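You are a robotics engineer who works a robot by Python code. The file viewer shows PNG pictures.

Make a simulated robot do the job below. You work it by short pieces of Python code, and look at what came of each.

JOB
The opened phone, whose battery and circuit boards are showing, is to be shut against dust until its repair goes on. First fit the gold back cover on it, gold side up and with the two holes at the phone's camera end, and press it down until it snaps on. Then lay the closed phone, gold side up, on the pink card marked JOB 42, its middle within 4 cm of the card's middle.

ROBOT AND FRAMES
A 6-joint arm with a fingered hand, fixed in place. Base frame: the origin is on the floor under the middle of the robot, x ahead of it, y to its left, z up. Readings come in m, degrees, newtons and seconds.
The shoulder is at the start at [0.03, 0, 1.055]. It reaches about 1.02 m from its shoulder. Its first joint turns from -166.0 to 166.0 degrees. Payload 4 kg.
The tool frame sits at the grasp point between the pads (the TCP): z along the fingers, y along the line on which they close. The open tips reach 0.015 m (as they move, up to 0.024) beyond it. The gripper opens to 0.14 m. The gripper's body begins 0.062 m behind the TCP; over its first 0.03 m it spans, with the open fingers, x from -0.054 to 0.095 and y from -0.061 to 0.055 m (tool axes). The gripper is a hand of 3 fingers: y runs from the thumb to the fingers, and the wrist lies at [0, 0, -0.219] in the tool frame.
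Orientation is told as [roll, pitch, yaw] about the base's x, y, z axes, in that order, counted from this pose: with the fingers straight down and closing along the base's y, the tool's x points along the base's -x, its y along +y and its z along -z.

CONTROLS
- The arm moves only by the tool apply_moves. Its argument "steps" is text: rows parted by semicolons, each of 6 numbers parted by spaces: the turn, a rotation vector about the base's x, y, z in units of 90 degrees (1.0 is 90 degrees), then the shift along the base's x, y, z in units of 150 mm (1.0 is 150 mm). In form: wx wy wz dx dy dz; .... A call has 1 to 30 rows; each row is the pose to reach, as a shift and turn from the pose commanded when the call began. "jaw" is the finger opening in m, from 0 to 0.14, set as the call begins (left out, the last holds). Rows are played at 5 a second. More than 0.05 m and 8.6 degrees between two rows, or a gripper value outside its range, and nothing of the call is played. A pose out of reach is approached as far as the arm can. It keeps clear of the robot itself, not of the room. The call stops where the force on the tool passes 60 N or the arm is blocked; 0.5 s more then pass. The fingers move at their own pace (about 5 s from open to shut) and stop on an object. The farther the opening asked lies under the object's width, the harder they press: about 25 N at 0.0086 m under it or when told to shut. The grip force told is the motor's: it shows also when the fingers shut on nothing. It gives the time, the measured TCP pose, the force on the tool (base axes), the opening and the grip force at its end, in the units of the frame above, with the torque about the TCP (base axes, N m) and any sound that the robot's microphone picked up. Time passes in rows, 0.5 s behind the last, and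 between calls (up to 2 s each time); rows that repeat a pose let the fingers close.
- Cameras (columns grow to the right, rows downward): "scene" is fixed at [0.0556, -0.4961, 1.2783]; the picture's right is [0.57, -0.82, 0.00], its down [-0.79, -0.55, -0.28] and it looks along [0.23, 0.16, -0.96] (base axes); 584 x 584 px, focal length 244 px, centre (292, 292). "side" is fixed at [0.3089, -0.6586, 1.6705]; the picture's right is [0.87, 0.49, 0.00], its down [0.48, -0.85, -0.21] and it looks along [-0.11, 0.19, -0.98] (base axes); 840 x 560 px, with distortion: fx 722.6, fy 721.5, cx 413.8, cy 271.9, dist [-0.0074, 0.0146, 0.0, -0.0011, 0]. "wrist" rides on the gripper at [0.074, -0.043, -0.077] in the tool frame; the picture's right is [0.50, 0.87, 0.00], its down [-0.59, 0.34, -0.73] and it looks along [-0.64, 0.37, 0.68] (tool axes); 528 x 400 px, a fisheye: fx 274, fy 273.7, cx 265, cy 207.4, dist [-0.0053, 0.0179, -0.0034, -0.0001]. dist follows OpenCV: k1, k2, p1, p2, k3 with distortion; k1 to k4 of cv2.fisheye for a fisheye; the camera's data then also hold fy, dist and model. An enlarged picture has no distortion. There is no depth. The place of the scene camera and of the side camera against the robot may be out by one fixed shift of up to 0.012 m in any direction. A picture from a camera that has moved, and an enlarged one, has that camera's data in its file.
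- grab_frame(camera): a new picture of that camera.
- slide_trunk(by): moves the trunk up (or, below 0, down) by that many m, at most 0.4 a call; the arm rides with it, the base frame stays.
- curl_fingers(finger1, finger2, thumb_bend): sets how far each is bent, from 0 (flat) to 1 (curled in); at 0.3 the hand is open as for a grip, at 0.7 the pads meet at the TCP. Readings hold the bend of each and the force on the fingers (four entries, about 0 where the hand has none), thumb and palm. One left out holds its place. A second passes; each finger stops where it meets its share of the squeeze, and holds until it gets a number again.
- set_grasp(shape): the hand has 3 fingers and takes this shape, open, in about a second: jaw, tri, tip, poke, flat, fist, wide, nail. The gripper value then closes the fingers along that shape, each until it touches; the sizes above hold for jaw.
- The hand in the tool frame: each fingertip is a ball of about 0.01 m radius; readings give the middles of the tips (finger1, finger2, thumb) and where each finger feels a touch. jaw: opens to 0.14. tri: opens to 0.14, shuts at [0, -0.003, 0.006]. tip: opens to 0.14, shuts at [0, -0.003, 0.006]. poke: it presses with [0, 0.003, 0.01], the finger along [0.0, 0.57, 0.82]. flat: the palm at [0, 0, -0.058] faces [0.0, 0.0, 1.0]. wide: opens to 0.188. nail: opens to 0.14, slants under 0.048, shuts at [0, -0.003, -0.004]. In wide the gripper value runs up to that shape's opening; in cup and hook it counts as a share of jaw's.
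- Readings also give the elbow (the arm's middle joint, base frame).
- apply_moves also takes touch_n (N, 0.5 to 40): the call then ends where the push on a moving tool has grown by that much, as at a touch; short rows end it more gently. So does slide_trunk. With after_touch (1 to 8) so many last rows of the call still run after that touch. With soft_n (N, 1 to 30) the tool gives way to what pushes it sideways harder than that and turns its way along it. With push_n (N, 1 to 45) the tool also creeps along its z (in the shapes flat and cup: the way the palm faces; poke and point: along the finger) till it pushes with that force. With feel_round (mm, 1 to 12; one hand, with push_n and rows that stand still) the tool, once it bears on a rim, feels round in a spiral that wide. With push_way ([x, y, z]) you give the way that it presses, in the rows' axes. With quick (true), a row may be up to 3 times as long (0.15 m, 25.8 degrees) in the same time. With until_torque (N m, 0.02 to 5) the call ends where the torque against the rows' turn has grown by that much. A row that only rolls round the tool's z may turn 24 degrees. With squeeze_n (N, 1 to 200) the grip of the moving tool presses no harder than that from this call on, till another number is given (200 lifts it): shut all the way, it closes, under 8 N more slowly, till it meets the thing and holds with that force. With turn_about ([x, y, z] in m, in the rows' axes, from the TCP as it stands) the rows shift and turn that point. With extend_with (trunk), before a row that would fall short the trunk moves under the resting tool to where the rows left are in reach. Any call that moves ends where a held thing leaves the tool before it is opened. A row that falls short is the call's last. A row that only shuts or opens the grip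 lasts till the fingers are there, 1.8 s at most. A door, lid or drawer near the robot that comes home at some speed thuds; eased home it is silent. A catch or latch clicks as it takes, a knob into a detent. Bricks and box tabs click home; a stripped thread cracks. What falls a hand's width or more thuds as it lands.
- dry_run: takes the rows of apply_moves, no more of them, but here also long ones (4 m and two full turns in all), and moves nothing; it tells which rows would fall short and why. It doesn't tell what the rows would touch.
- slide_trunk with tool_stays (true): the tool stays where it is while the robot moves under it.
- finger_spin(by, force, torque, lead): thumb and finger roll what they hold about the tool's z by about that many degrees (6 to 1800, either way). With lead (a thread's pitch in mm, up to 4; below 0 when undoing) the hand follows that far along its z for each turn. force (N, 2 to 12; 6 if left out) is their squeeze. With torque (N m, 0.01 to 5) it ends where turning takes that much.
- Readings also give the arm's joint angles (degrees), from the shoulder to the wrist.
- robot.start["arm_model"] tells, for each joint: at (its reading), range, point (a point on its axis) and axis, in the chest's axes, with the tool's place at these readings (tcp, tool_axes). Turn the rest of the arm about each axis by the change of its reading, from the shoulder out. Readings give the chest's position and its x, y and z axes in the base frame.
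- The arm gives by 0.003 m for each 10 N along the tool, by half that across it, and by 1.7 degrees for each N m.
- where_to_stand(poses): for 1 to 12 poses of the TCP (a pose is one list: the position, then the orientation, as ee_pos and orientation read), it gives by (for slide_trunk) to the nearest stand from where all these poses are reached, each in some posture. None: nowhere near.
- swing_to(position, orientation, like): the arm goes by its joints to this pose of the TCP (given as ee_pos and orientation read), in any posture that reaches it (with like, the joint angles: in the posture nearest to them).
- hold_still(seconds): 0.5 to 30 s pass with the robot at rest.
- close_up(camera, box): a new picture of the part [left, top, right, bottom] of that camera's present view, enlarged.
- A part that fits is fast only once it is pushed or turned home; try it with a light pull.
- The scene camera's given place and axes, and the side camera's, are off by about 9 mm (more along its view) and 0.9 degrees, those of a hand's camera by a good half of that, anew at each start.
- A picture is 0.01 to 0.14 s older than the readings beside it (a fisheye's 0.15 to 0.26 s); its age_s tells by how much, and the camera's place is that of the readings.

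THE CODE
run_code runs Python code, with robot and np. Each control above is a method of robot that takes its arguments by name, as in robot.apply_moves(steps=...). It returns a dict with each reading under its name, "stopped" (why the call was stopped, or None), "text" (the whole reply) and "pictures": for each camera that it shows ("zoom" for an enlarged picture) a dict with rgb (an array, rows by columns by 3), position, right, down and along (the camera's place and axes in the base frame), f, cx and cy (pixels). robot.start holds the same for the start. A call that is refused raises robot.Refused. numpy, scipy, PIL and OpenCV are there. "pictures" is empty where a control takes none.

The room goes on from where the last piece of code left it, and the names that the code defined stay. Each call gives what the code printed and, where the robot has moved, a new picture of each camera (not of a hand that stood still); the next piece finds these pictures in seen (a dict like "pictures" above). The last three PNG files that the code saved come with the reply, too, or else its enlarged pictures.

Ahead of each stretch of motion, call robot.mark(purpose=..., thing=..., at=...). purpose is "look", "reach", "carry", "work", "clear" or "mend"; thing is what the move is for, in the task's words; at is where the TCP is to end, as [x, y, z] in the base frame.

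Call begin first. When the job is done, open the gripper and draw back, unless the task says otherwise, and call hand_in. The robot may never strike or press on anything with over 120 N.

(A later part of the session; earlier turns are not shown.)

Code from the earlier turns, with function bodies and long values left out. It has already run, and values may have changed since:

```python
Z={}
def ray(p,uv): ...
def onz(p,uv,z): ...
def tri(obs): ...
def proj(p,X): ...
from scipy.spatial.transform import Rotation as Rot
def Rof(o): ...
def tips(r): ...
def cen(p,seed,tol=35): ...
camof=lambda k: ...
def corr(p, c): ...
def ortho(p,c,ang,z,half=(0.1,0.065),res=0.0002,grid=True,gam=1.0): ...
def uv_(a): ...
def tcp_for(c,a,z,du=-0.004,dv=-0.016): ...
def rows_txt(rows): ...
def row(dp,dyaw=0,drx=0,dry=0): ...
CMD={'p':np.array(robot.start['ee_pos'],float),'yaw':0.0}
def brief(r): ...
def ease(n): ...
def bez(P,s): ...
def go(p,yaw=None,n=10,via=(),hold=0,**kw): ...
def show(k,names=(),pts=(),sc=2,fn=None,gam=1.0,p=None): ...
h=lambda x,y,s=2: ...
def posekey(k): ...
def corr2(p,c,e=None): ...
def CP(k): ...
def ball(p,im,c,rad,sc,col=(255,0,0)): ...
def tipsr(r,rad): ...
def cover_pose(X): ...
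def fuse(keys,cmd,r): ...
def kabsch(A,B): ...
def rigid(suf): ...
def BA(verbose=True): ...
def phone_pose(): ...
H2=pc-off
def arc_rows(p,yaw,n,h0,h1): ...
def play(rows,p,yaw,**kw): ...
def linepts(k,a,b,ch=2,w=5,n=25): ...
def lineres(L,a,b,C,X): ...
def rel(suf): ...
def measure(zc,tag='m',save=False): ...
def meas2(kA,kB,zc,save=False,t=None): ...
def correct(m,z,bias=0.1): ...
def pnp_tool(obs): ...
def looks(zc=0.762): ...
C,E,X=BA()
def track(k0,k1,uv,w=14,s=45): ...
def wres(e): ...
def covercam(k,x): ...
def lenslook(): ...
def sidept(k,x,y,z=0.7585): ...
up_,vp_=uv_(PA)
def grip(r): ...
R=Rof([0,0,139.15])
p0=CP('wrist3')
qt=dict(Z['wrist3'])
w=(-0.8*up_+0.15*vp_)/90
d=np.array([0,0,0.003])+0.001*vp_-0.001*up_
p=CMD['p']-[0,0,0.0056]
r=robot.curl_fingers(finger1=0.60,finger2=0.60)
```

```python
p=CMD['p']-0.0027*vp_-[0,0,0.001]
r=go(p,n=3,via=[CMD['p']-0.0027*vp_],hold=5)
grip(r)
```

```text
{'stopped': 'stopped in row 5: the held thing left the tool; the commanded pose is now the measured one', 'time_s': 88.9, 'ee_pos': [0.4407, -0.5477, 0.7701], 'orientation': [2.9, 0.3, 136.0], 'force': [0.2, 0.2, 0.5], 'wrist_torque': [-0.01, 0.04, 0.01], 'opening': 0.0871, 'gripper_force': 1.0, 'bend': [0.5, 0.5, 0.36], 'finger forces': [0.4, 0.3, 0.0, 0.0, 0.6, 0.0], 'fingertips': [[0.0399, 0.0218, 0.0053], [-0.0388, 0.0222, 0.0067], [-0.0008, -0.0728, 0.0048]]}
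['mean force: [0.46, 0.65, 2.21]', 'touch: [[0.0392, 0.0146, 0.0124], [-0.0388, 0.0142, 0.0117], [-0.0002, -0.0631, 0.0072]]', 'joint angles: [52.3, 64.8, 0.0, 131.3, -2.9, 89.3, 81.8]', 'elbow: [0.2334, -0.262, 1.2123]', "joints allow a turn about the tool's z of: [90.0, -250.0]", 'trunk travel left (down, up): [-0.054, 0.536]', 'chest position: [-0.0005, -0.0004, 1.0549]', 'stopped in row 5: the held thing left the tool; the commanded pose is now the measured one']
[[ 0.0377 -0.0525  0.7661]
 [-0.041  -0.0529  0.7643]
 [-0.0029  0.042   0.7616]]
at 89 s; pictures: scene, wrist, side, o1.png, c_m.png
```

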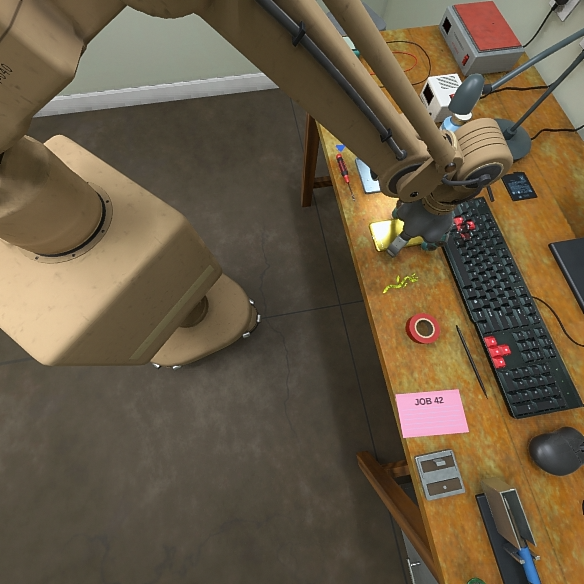

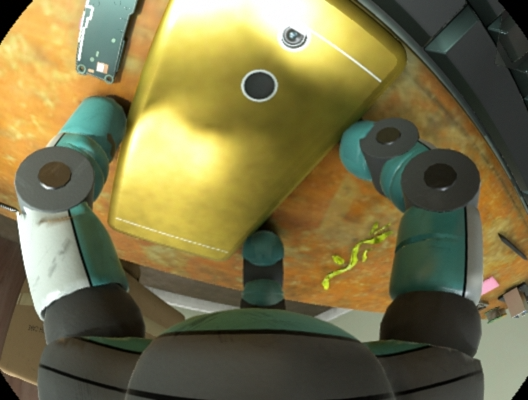

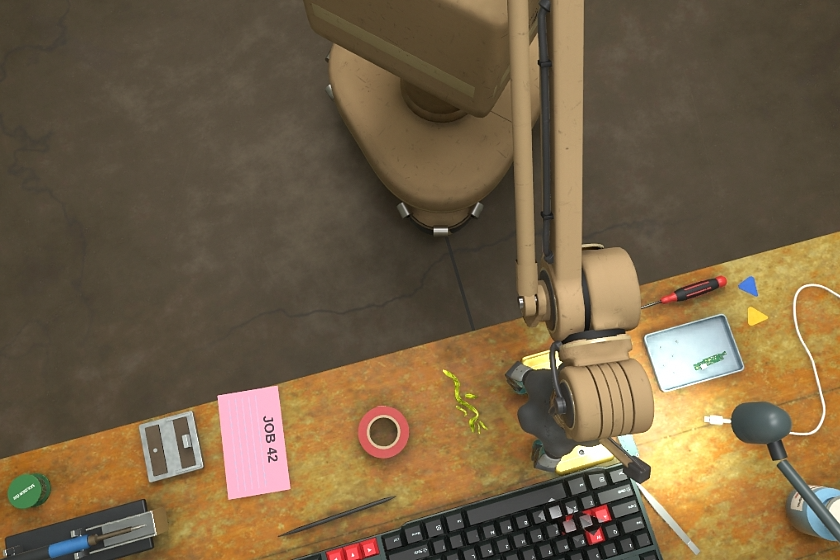

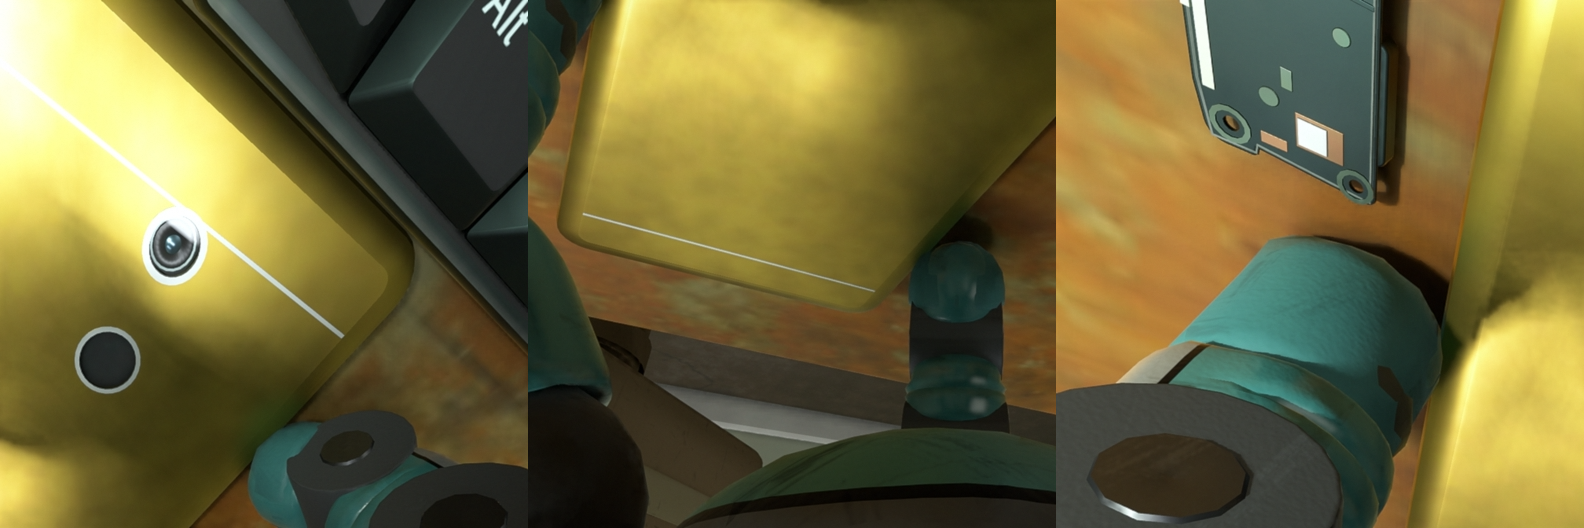

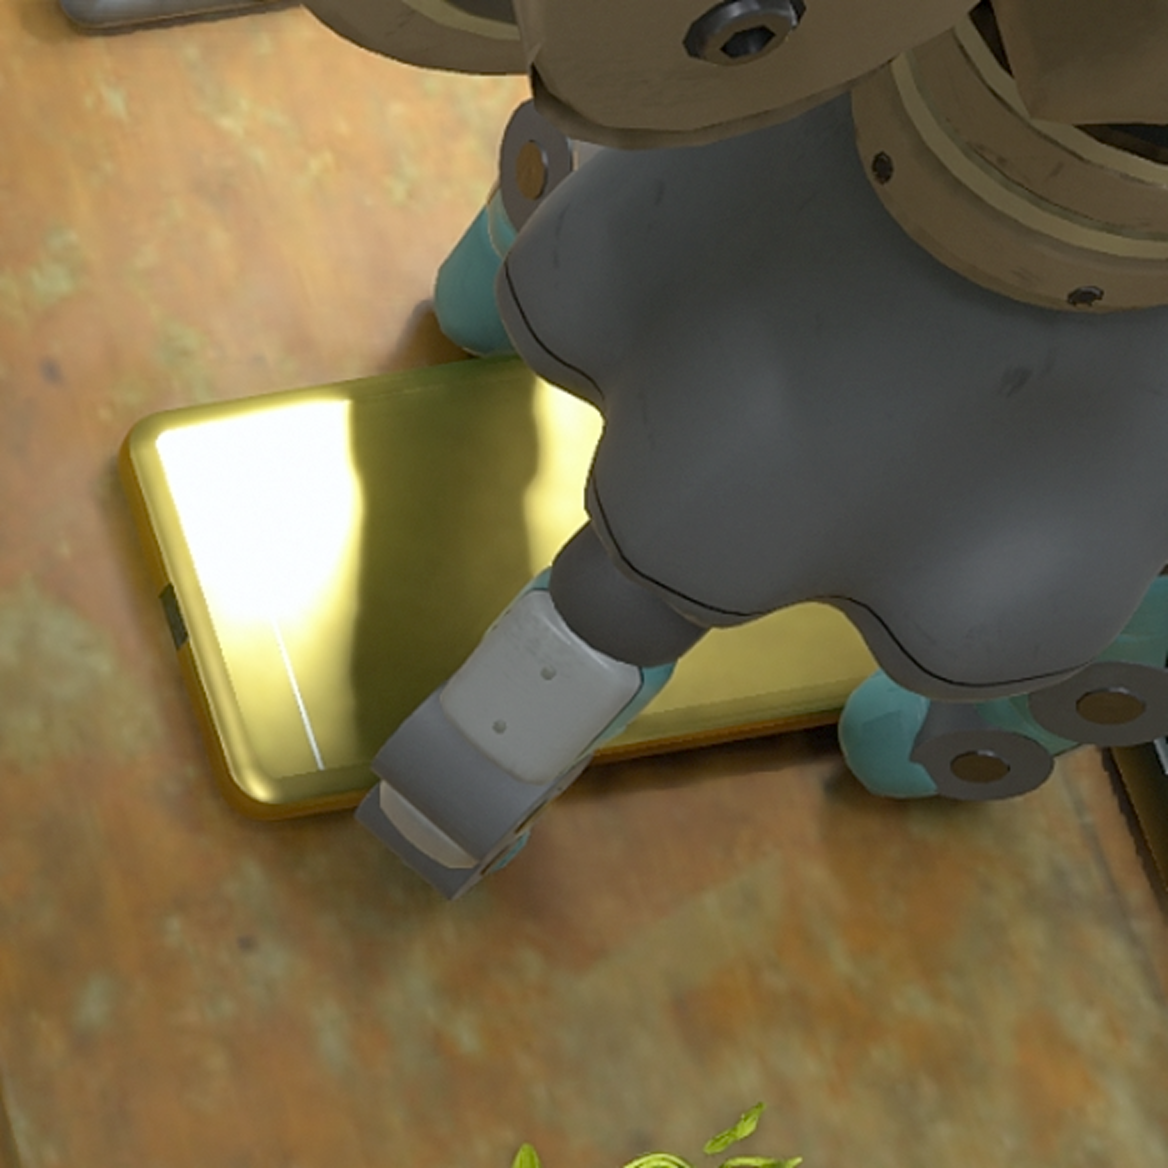

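```python
CMD['p']=np.array([0.4407,-0.5479,0.7697])
r=go(CMD['p']-[0,0,0.002],n=2)
r=robot.curl_fingers(finger1=0.60,finger2=0.60,thumb_bend=0.365);brief(r)
grip(r)
```

```text
{'stopped': None, 'time_s': 89.8, 'ee_pos': [0.4408, -0.5477, 0.7706], 'orientation': [2.7, 0.2, 136.0], 'force': [-0.9, 0.0, 4.1], 'wrist_torque': [0.07, -0.1, 0.01], 'opening': 0.0855, 'gripper_force': 4.0, 'bend': [0.5, 0.5, 0.34], 'finger forces': [1.9, 1.2, 0.1, 0.0, 3.6, 0.0], 'fingertips': [[0.0375, 0.0222, 0.0075], [-0.0379, 0.021, 0.0077], [0.0008, -0.0714, 0.0069]]}
['touch: [[0.0379, 0.0153, 0.0127], [-0.0381, 0.0134, 0.0123], [0.0004, -0.0655, 0.0114]]', 'joint angles: [52.3, 64.8, 0.0, 131.2, -2.7, 89.3, 81.7]', 'elbow: [0.2319, -0.2621, 1.211]', "joints allow a turn about the tool's z of: [90.0, -250.0]", 'trunk travel left (down, up): [-0.054, 0.536]', 'chest position: [-0.0007, -0.0002, 1.055]']
{'stopped': None, 'time_s': 90.7, 'ee_pos': [0.4407, -0.5477, 0.7706], 'orientation': [3.1, 0.3, 136.1], 'force': [-0.4, 0.8, 6.6], 'wrist_torque': [0.04, -0.03, -0.01], 'opening': 0.0839, 'gripper_force': 6.5, 'bend': [0.51, 0.5, 0.37], 'finger forces': [3.7, 4.1, 0.0, 0.0, 5.6, 0.0], 'fingertips': [[0.0374, 0.021, 0.0082], [-0.0371, 0.0221, 0.0079], [0.0, -0.0701, 0.0056]]}
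['mean force: [-0.3, -0.04, 4.72]', 'touch: [[0.0374, 0.0148, 0.0134], [-0.0379, 0.0144, 0.0148], [0.0005, -0.0624, 0.0086]]', 'joint angles: [52.2, 64.8, 0.0, 131.3, -3.0, 89.2, 81.8]', 'elbow: [0.2329, -0.2591, 1.212]', 'trunk travel left (down, up): [-0.054, 0.536]', 'chest position: [-0.0008, -0.0001, 1.055]']
[[ 0.0353 -0.0518  0.7637]
 [-0.0392 -0.053   0.7637]
 [-0.0022  0.0393  0.7612]]
at 91 s; pictures: scene, wrist, side, o1.png, c_m.png
```

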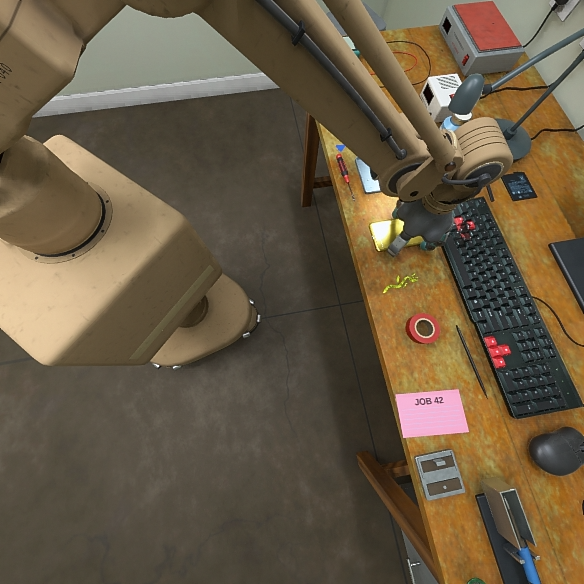

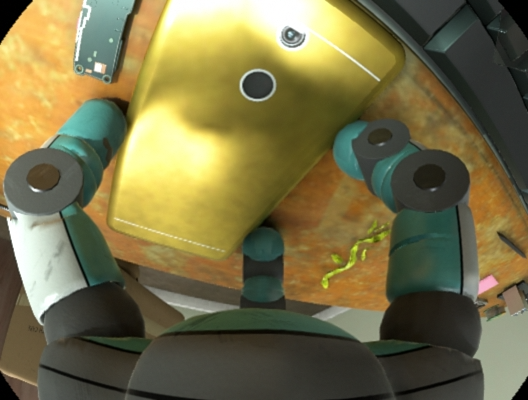

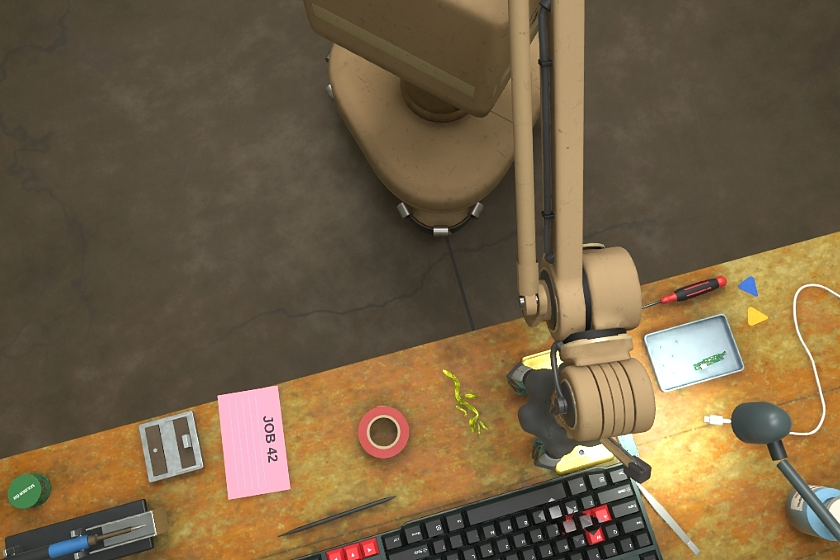

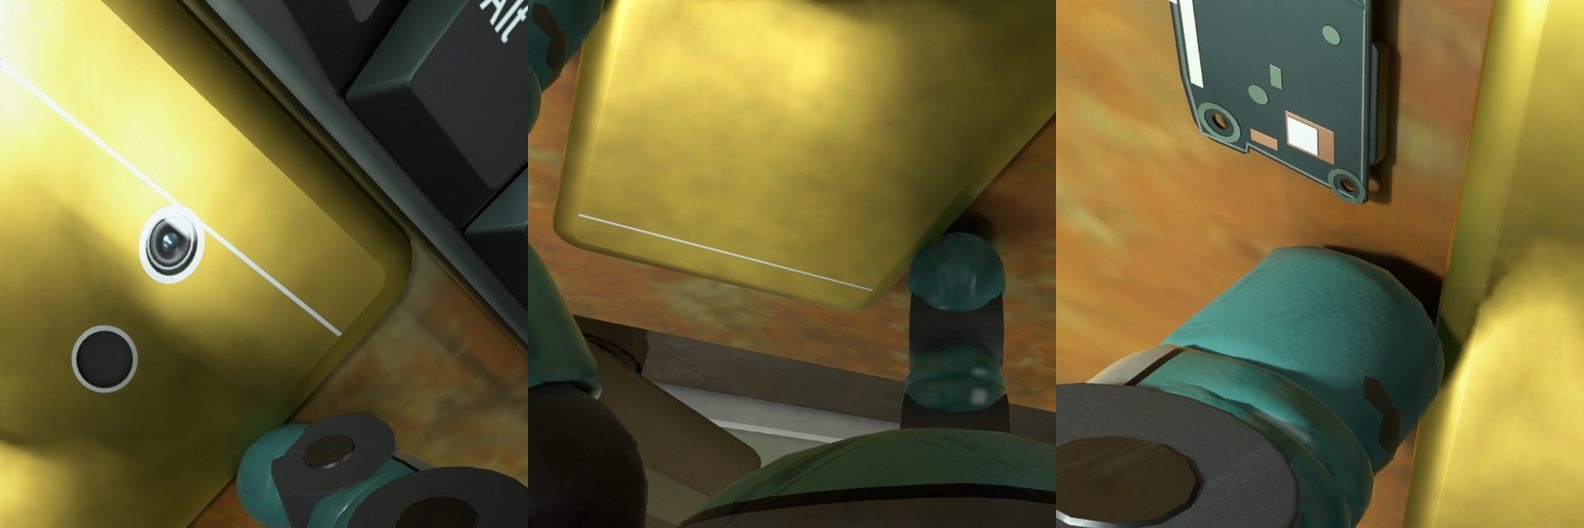

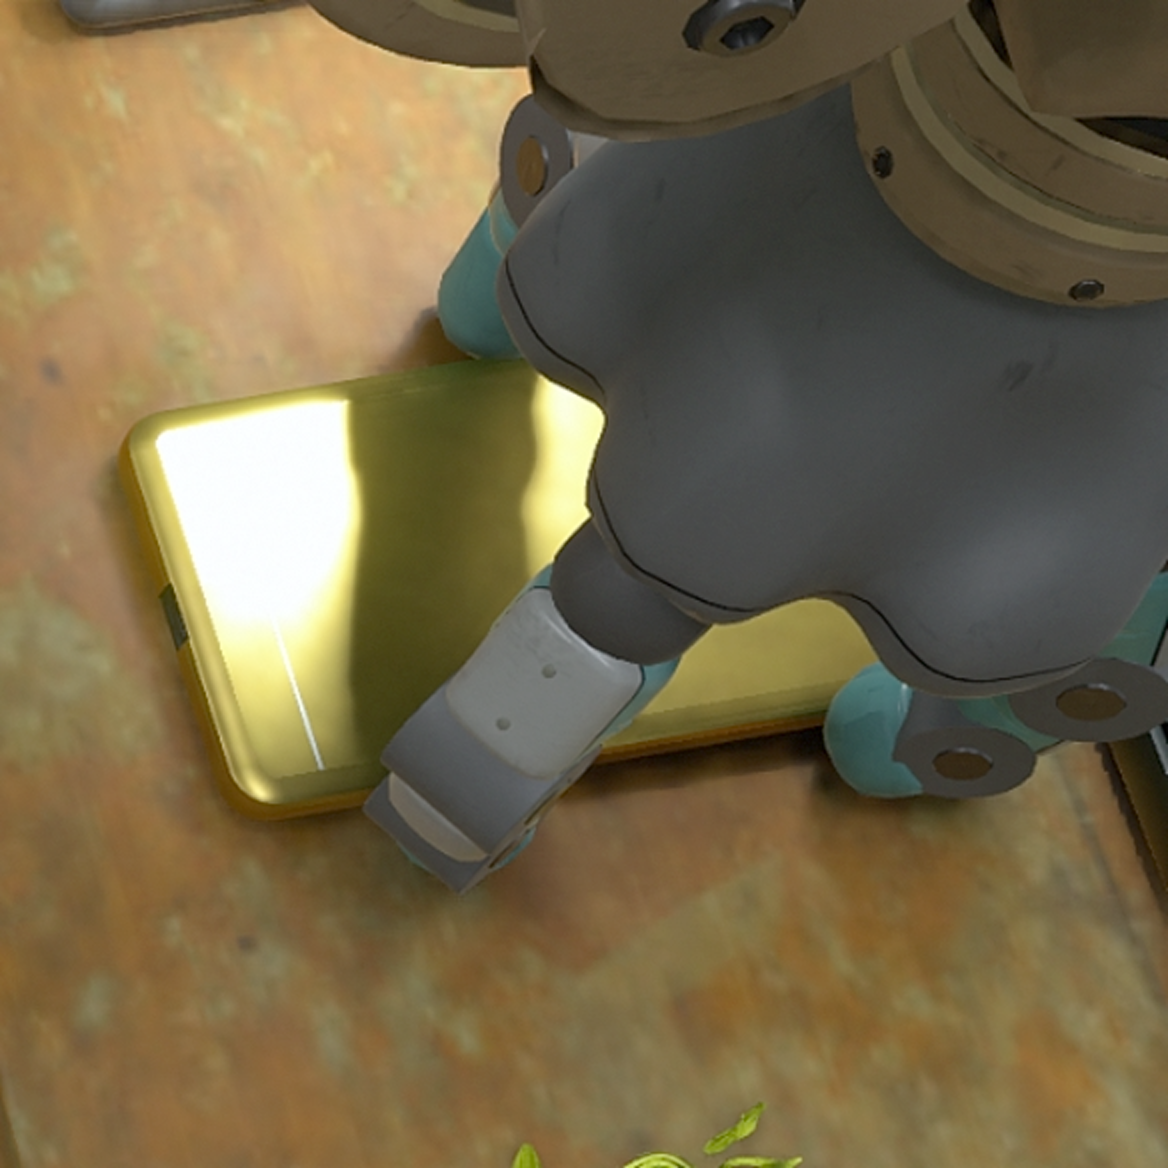

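```python
card=np.mean([X[k] for k in ['c1','c2','c3','c4']],0);d=X['c2']+X['c3']-X['c1']-X['c4'];carda=np.degrees(np.arctan2(d[1],d[0]));uc,vc=uv_(carda)
DEST=card+0.010*uc+0.014*vc-0.002*uc-0.0245*vc;DEST[2]=0.7715
robot.mark(purpose='carry',thing='closed phone',at=[float(x) for x in DEST])
p=CMD['p']+[0,0,0.008]-0.002*up_
r=go(p,n=6,via=[CMD['p']+[0,0,0.005]],hold=2)
grip(r)
```

```text
{'stopped': 'stopped in row 6: the held thing left the tool; the commanded pose is now the measured one', 'time_s': 92.1, 'ee_pos': [0.4391, -0.5468, 0.7746], 'orientation': [3.1, 0.3, 136.1], 'force': [-0.4, -0.2, 0.2], 'wrist_torque': [0.01, 0.04, -0.02], 'opening': 0.082, 'gripper_force': 0.2, 'bend': [0.52, 0.52, 0.35], 'finger forces': [0.1, 0.0, 0.1, 0.1, 0.0, 0.0], 'fingertips': [[0.0344, 0.0193, 0.0082], [-0.0355, 0.0194, 0.0081], [0.0007, -0.0708, 0.0061]]}
['joint angles: [52.3, 63.9, 0.0, 131.2, -3.0, 89.2, 81.7]', 'elbow: [0.2317, -0.2601, 1.2111]', "joints allow a turn about the tool's z of: [90.0, -250.0]", 'trunk travel left (down, up): [-0.054, 0.536]', 'chest position: [-0.0005, -0.0006, 1.0549]', 'stopped in row 6: the held thing left the tool; the commanded pose is now the measured one']
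[[ 0.0305 -0.0506  0.7676]
 [-0.0394 -0.0507  0.7674]
 [-0.0033  0.0395  0.7647]]
at 92 s; pictures: scene, wrist, side, o1.png, c_m.png
```

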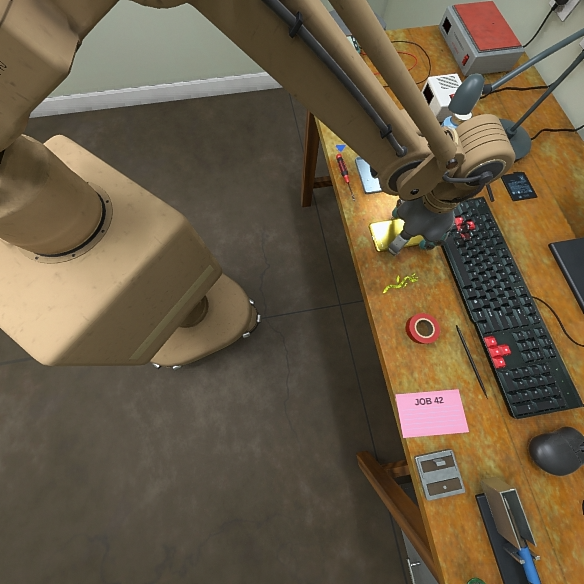

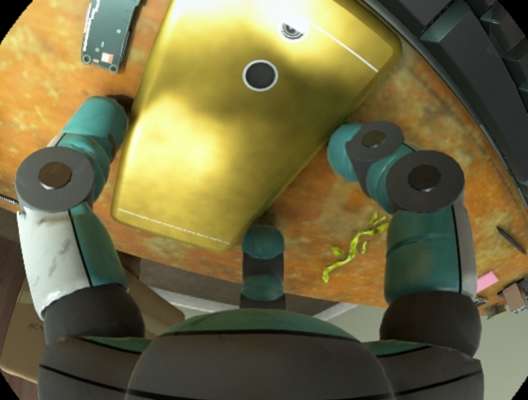

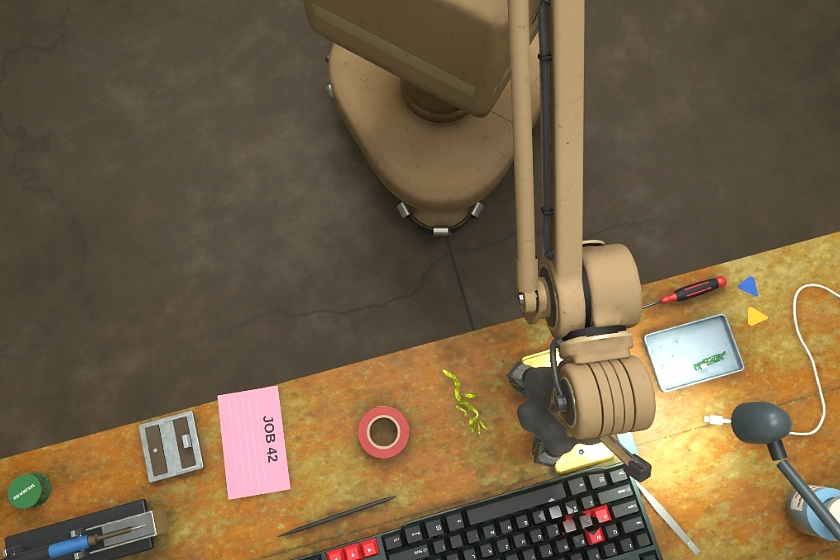

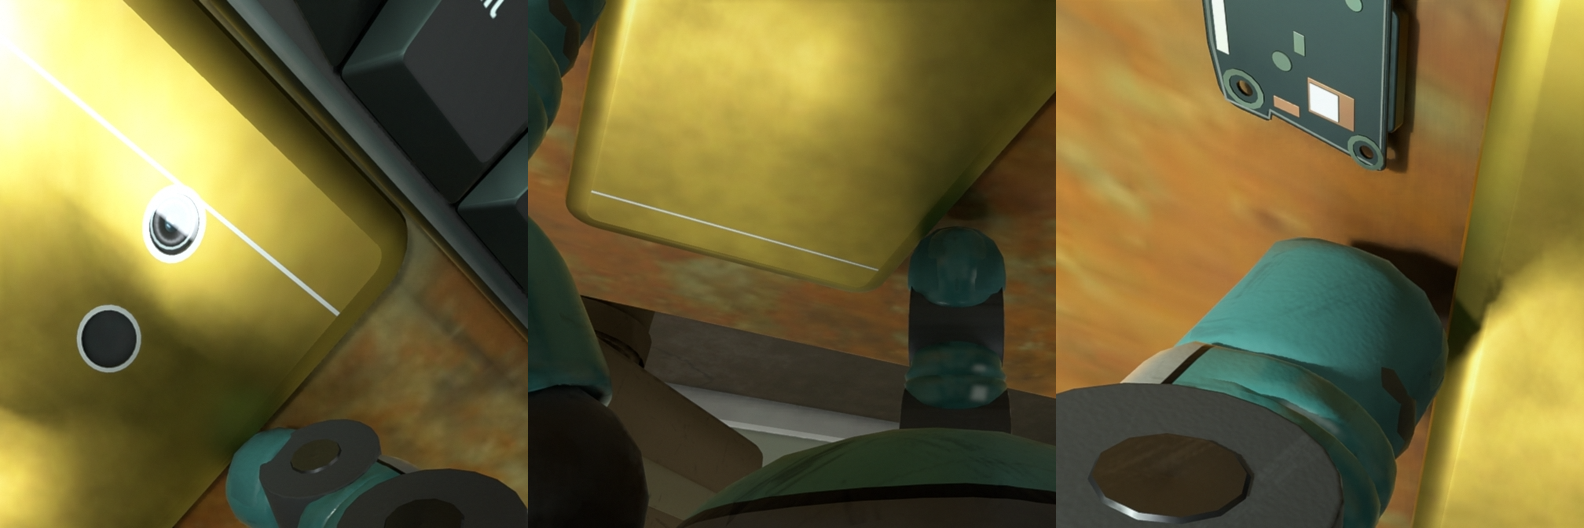

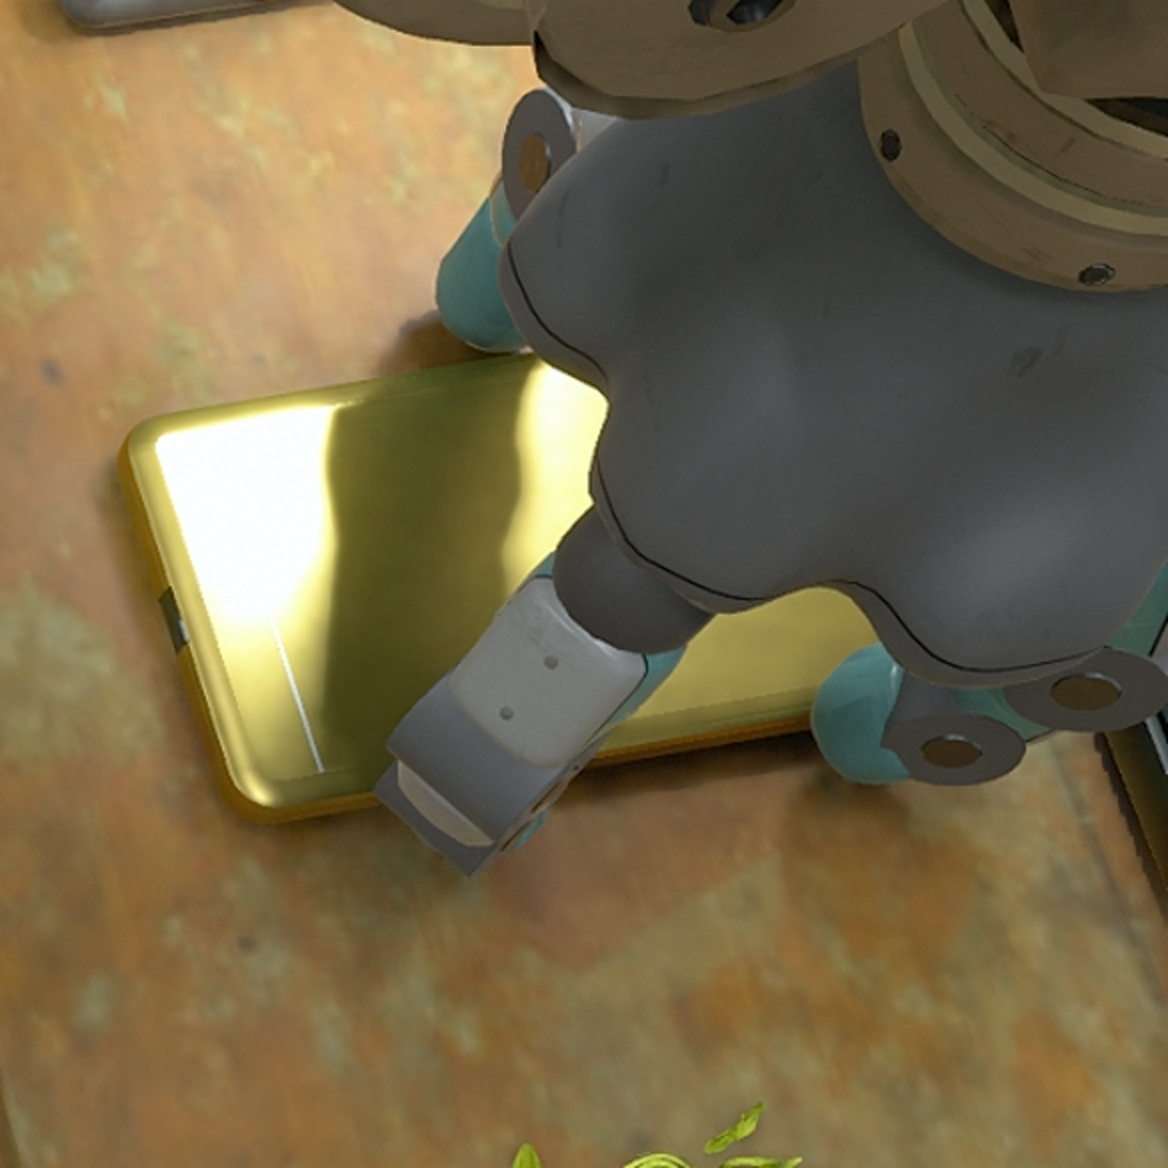

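```python
x16=pnp_tool([('hole','w_a7',(108.5,338.5)),('camhole','w_a7',(173.5,222.5)),('l1b','w_a7',(340,315.5)),('l2a','w_b7',(591-528,191)),('l2b','w_b7',(878.5-528,269.5))])
A=onz(CP('c_m'),h(321.5,772),0.7596);dA_=A-np.array([0.397,-0.5095,0.7596]);print('l2b moved',dA_@up_,dA_@vp_)
Rm=Rot.from_rotvec(x16[:3]).as_matrix()
for t in r['fingertips']: print('tip in phone frame',Rm.T@(np.array(t)*[1,-1,-1]-x16[3:]))
th=Rm.T@(np.array([0,0.0703,-0.0055])-x16[3:])
dv=0.0382+0.0092-th[1];du=-th[0];print(du,dv)
p=CMD['p']+dv*vp_+du*up_;p[2]=0.770
robot.mark(purpose='mend',thing='closed phone',at=[float(x) for x in p])
r=robot.curl_fingers(finger1=0.475,finger2=0.475);brief(r)
w=(-0.9*up_+0.1*vp_)/90;d=dv*vp_+du*up_
rows=[list(w*s)+list((d*s-np.array([0,0,0.0015*s]))/0.15) for s in ease(3)]+[list(w)+list((d-np.array([0,0,0.0015+dz]))/0.15) for dz in np.arange(1,9)*0.0007]
p=CMD['p']+d-[0,0,0.007]
r=play(rows,p,CMD['yaw'],touch_n=3);CMD['p'][:2]=p[:2]
grip(r)
```

```text
tilt/turn [ 2.9707 -0.1367  0.0702] pos mm [  4.9233  24.8021 -13.3914] res 1.8873412018688214
l2b moved 0.0006563738691045984 -0.007769343399237689
tip in phone frame [ 0.0294 -0.0438  0.0074]
tip in phone frame [-0.0405 -0.0438  0.0077]
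tip in phone frame [-0.0042  0.0463  0.0049]
0.004851222836991222 0.0015480048334241062
{'stopped': None, 'time_s': 93.3, 'ee_pos': [0.4393, -0.5467, 0.7746], 'orientation': [3.1, 0.3, 136.1], 'force': [-0.4, -0.4, -0.7], 'wrist_torque': [0.01, -0.03, 0.0], 'opening': 0.0887, 'gripper_force': 0.5, 'bend': [0.48, 0.48, 0.35], 'finger forces': [0.0, 0.0, 0.1, 0.0, 0.1, 0.0], 'fingertips': [[0.0421, 0.0248, 0.0046], [-0.0429, 0.0259, 0.0052], [-0.0006, -0.0699, 0.0051]]}
['mean force: [-0.06, 0.16, 0.05]', 'joint angles: [52.3, 63.9, 0.0, 131.2, -3.0, 89.3, 81.7]', 'elbow: [0.2317, -0.2601, 1.2111]', 'trunk travel left (down, up): [-0.054, 0.536]', 'chest position: [-0.0005, -0.0005, 1.0549]']
{'stopped': "stopped in row 10: the force on the tool changed by as much as was asked; the commanded pose now lies on the row's line, as far along as the tool got", 'time_s': 95.8, 'ee_pos': [0.4448, -0.5484, 0.77], 'orientation': [3.8, 0.1, 136.0], 'force': [0.0, 0.0, -0.1], 'wrist_torque': [0.0, -0.01, -0.02], 'opening': 0.0887, 'gripper_force': 0.0, 'bend': [0.47, 0.47, 0.39], 'finger forces': [0.0, 0.0, 0.0, 0.0, 0.2, 0.0], 'fingertips': [[0.0443, 0.025, 0.0062], [-0.0429, 0.0259, 0.0052], [0.0, -0.0687, 0.0036]]}
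['joint angles: [51.8, 65.1, 0.0, 130.7, -3.7, 89.4, 82.2]', 'elbow: [0.2338, -0.2607, 1.209]', "joints allow a turn about the tool's z of: [90.0, -250.0]", 'trunk travel left (down, up): [-0.054, 0.536]', 'chest position: [-0.0004, -0.0005, 1.0549]', "stopped in row 10: the force on the tool changed by as much as was asked; the commanded pose now lies on the row's line, as far along as the tool got"]
[[ 0.0455 -0.0534  0.7655]
 [-0.0417 -0.0542  0.7665]
 [ 0.0013  0.0402  0.7619]]
at 96 s; pictures: scene, wrist, side, o1.png, c_m.png
```

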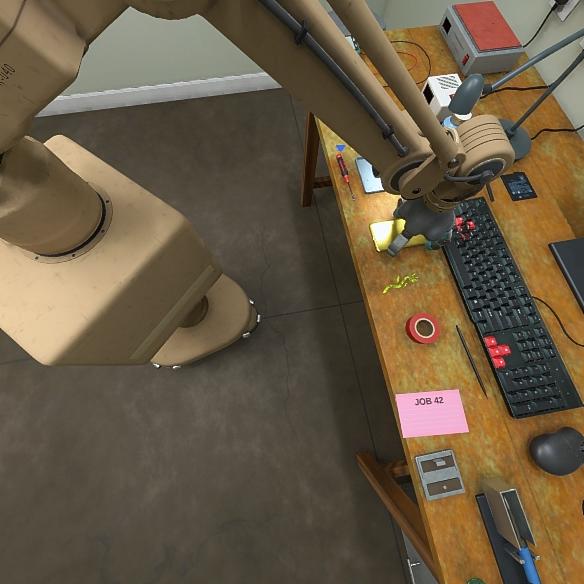

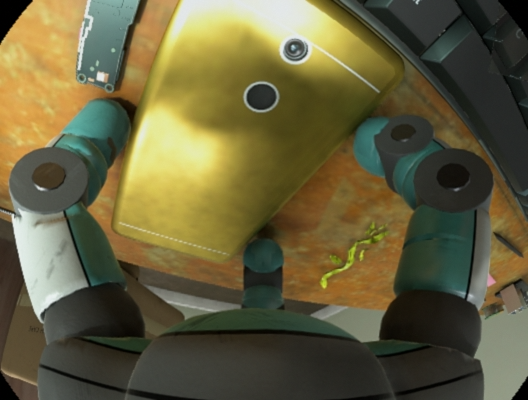

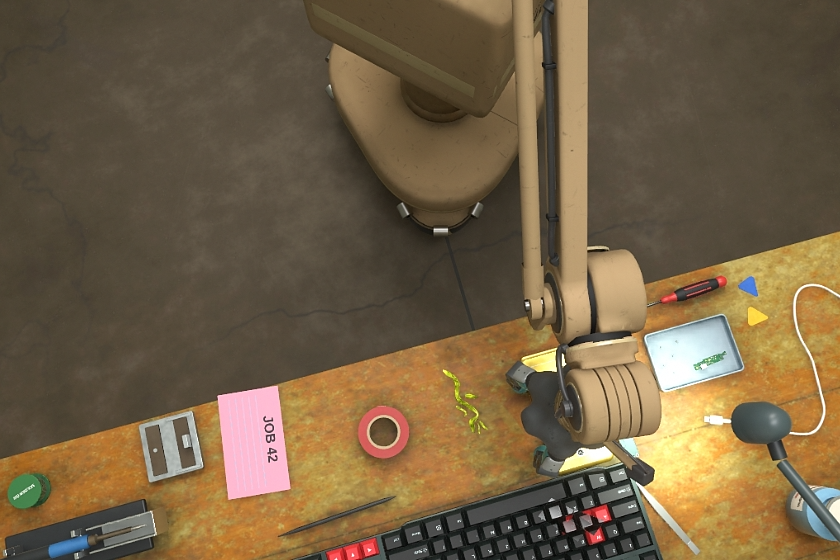

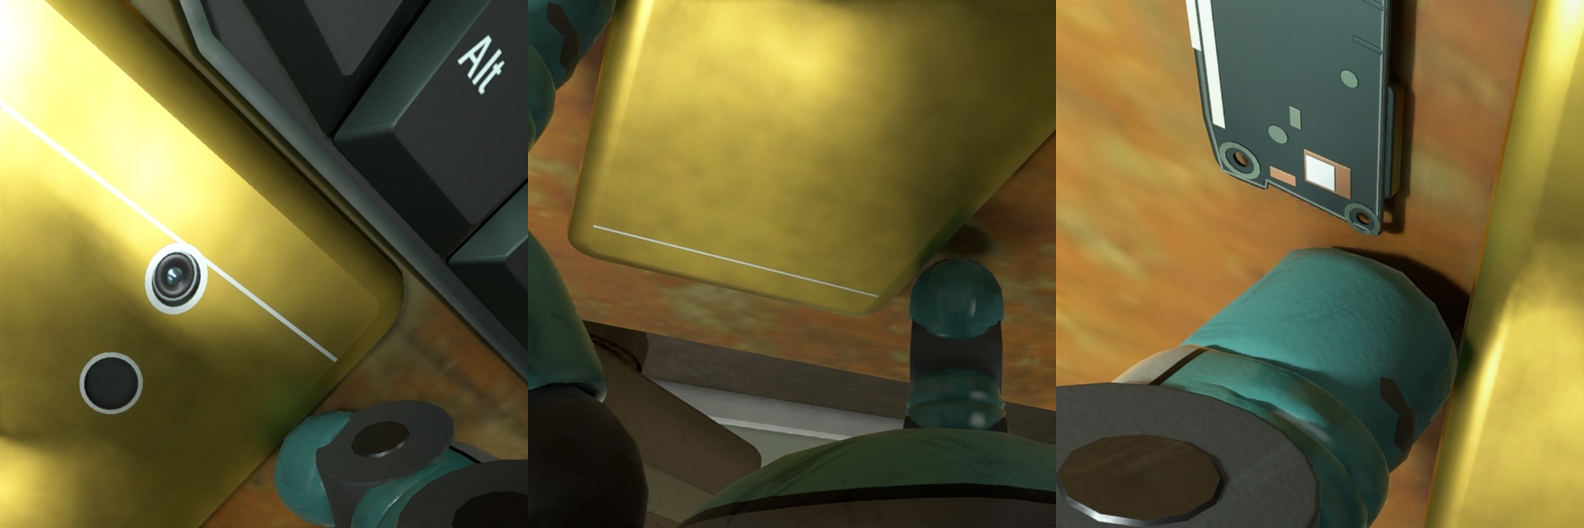

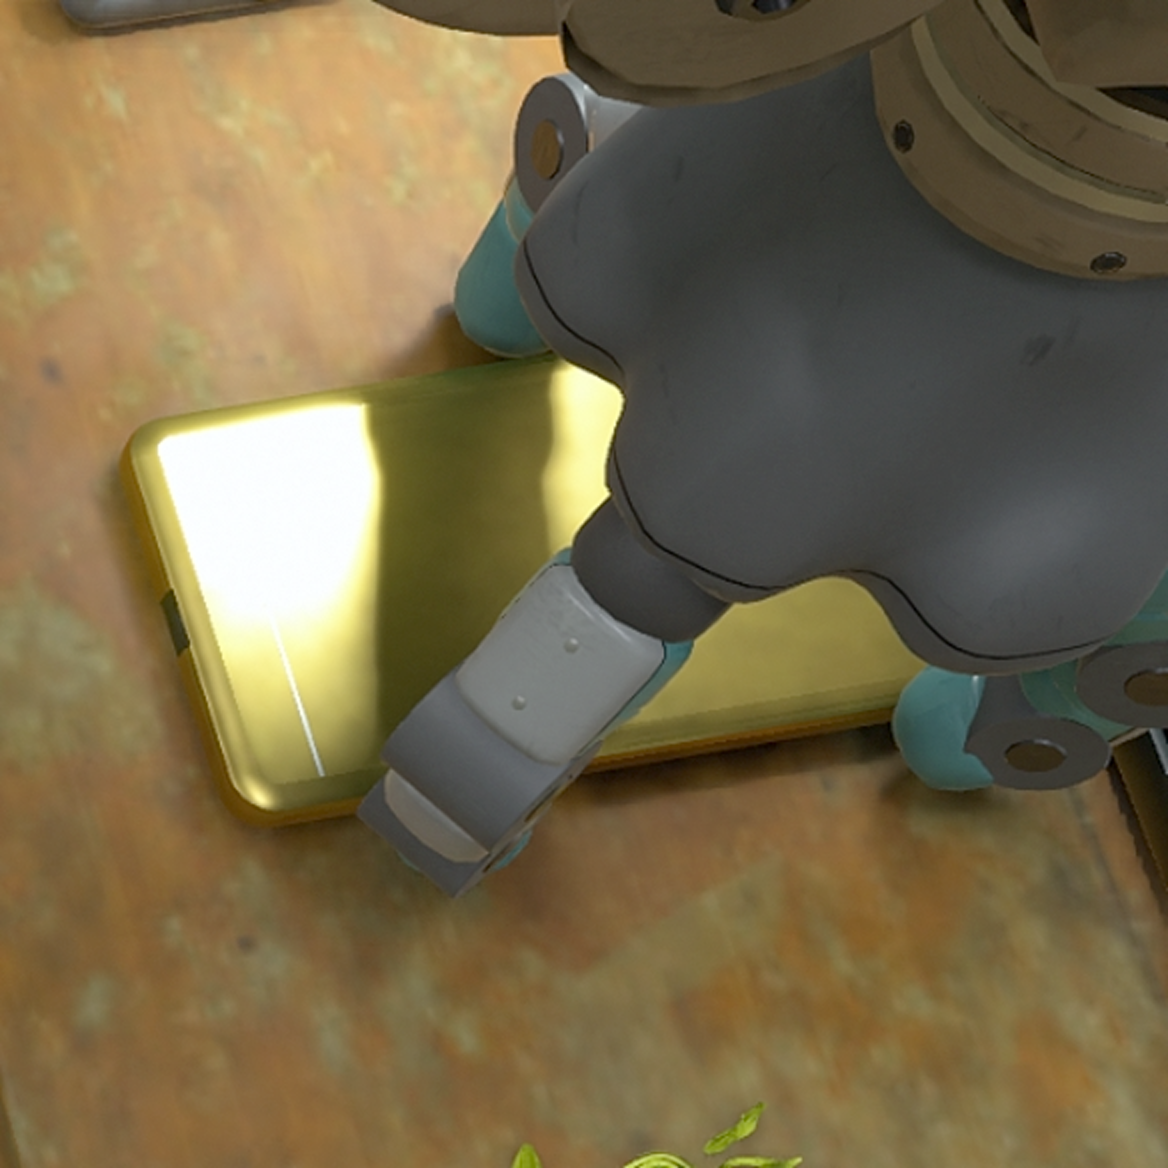

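```python
print(CMD, DEST, card, carda)
print(r['text'] if 'r' in globals() else None)
from PIL import Image
for c in ('wrist','scene','side'):
    g=robot.grab_frame(camera=c)
    Image.fromarray(g['pictures'][c]['rgb']).save(f'now_{c}.png')
print(g['text'])
```

```text
{'p': array([ 0.4437, -0.5491,  0.77  ]), 'yaw': np.float64(-223.97454263141765)} [ 0.1388 -0.7751  0.7715] [ 0.1419 -0.7622  0.7526] -50.82228961000521
time_s: 95.8
ee_pos: [0.4448, -0.5484, 0.77]
orientation: [3.8, 0.1, 136.0]
force: [0.0, 0.0, -0.1]
wrist_torque: [0.0, -0.01, -0.02]
opening: 0.0887
gripper_force: 0.0
shape: fingers
bend: [0.47, 0.47, 0.39]
finger forces: [0.0, 0.0, 0.0, 0.0, 0.2, 0.0]
fingertips: [[0.0443, 0.025, 0.0062], [-0.0429, 0.0259, 0.0052], [0.0, -0.0687, 0.0036]]
joint angles: [51.8, 65.1, 0.0, 130.7, -3.7, 89.4, 82.2]
elbow: [0.2338, -0.2607, 1.209]
joints allow a turn about the tool's z of: [90.0, -250.0]
trunk travel left (down, up): [-0.054, 0.536]
chest position: [-0.0004, -0.0005, 1.0549]
chest axes: [[1.0, 0.0, -0.0003], [0.0, 1.0, 0.0002], [0.0003, -0.0002, 1.0]]
stopped in row 10: the force on the tool changed by as much as was asked; the commanded pose now lies on the row's line, as far along as the tool got
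taken
at 96 s; pictures: now_wrist.png, now_scene.png, now_side.png
```

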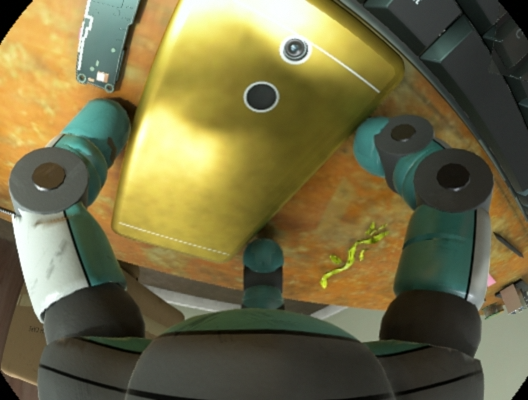

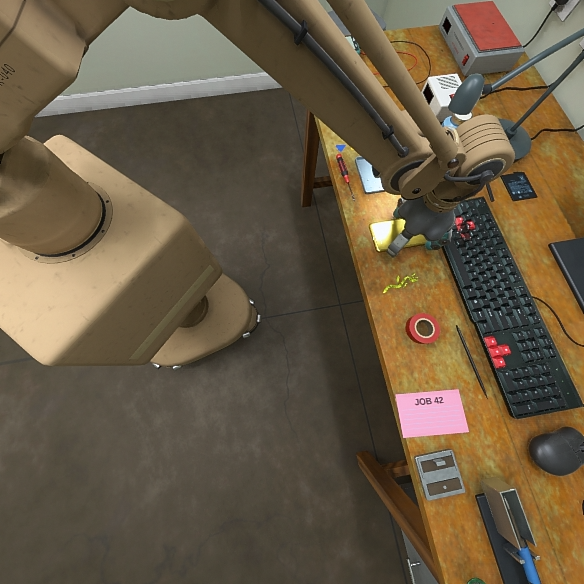

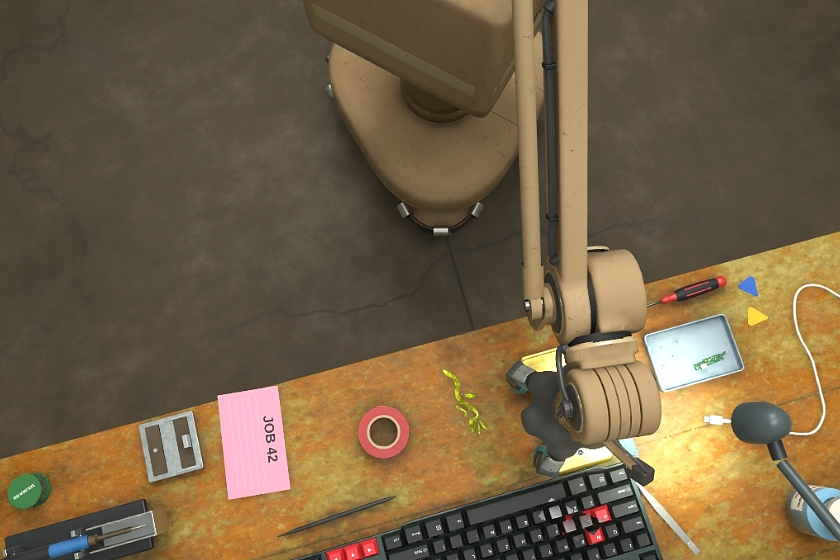

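```python
robot.mark(purpose='reach',thing='closed phone',at=[float(x) for x in CMD['p']])
r=play([row([0,0,0])]*8,CMD['p'],CMD['yaw'],jaw=0.0,squeeze_n=8)
grip(r)
```

```text
{'stopped': None, 'time_s': 98.3, 'ee_pos': [0.4435, -0.551, 0.7705], 'orientation': [3.6, 0.0, 136.0], 'force': [0.4, -0.2, 0.4], 'wrist_torque': [0.08, -0.1, -0.02], 'opening': 0.0899, 'gripper_force': 8.0, 'bend': [0.51, 0.5, 0.38], 'finger forces': [5.0, 4.3, 0.0, 0.0, 9.2, 0.0], 'fingertips': [[0.0382, 0.0217, 0.0054], [-0.0399, 0.0234, 0.0047], [-0.0004, -0.0665, 0.0046]]}
['mean force: [-0.1, -0.23, 0.81]', 'touch: [[0.0396, 0.0162, 0.0172], [-0.0414, 0.0163, 0.0169], [-0.0001, -0.0612, 0.0101]]', 'joint angles: [51.9, 65.0, 0.0, 130.6, -3.6, 89.4, 82.0]', 'elbow: [0.2333, -0.2613, 1.2089]', "joints allow a turn about the tool's z of: [90.0, -250.0]", 'trunk travel left (down, up): [-0.054, 0.536]', 'chest position: [-0.0005, -0.0004, 1.0549]']
[[ 0.0403 -0.0529  0.7665]
 [-0.0378 -0.0545  0.7673]
 [ 0.0017  0.0352  0.7617]]
at 98 s; pictures: scene, wrist, side, o1.png, c_m.png
```

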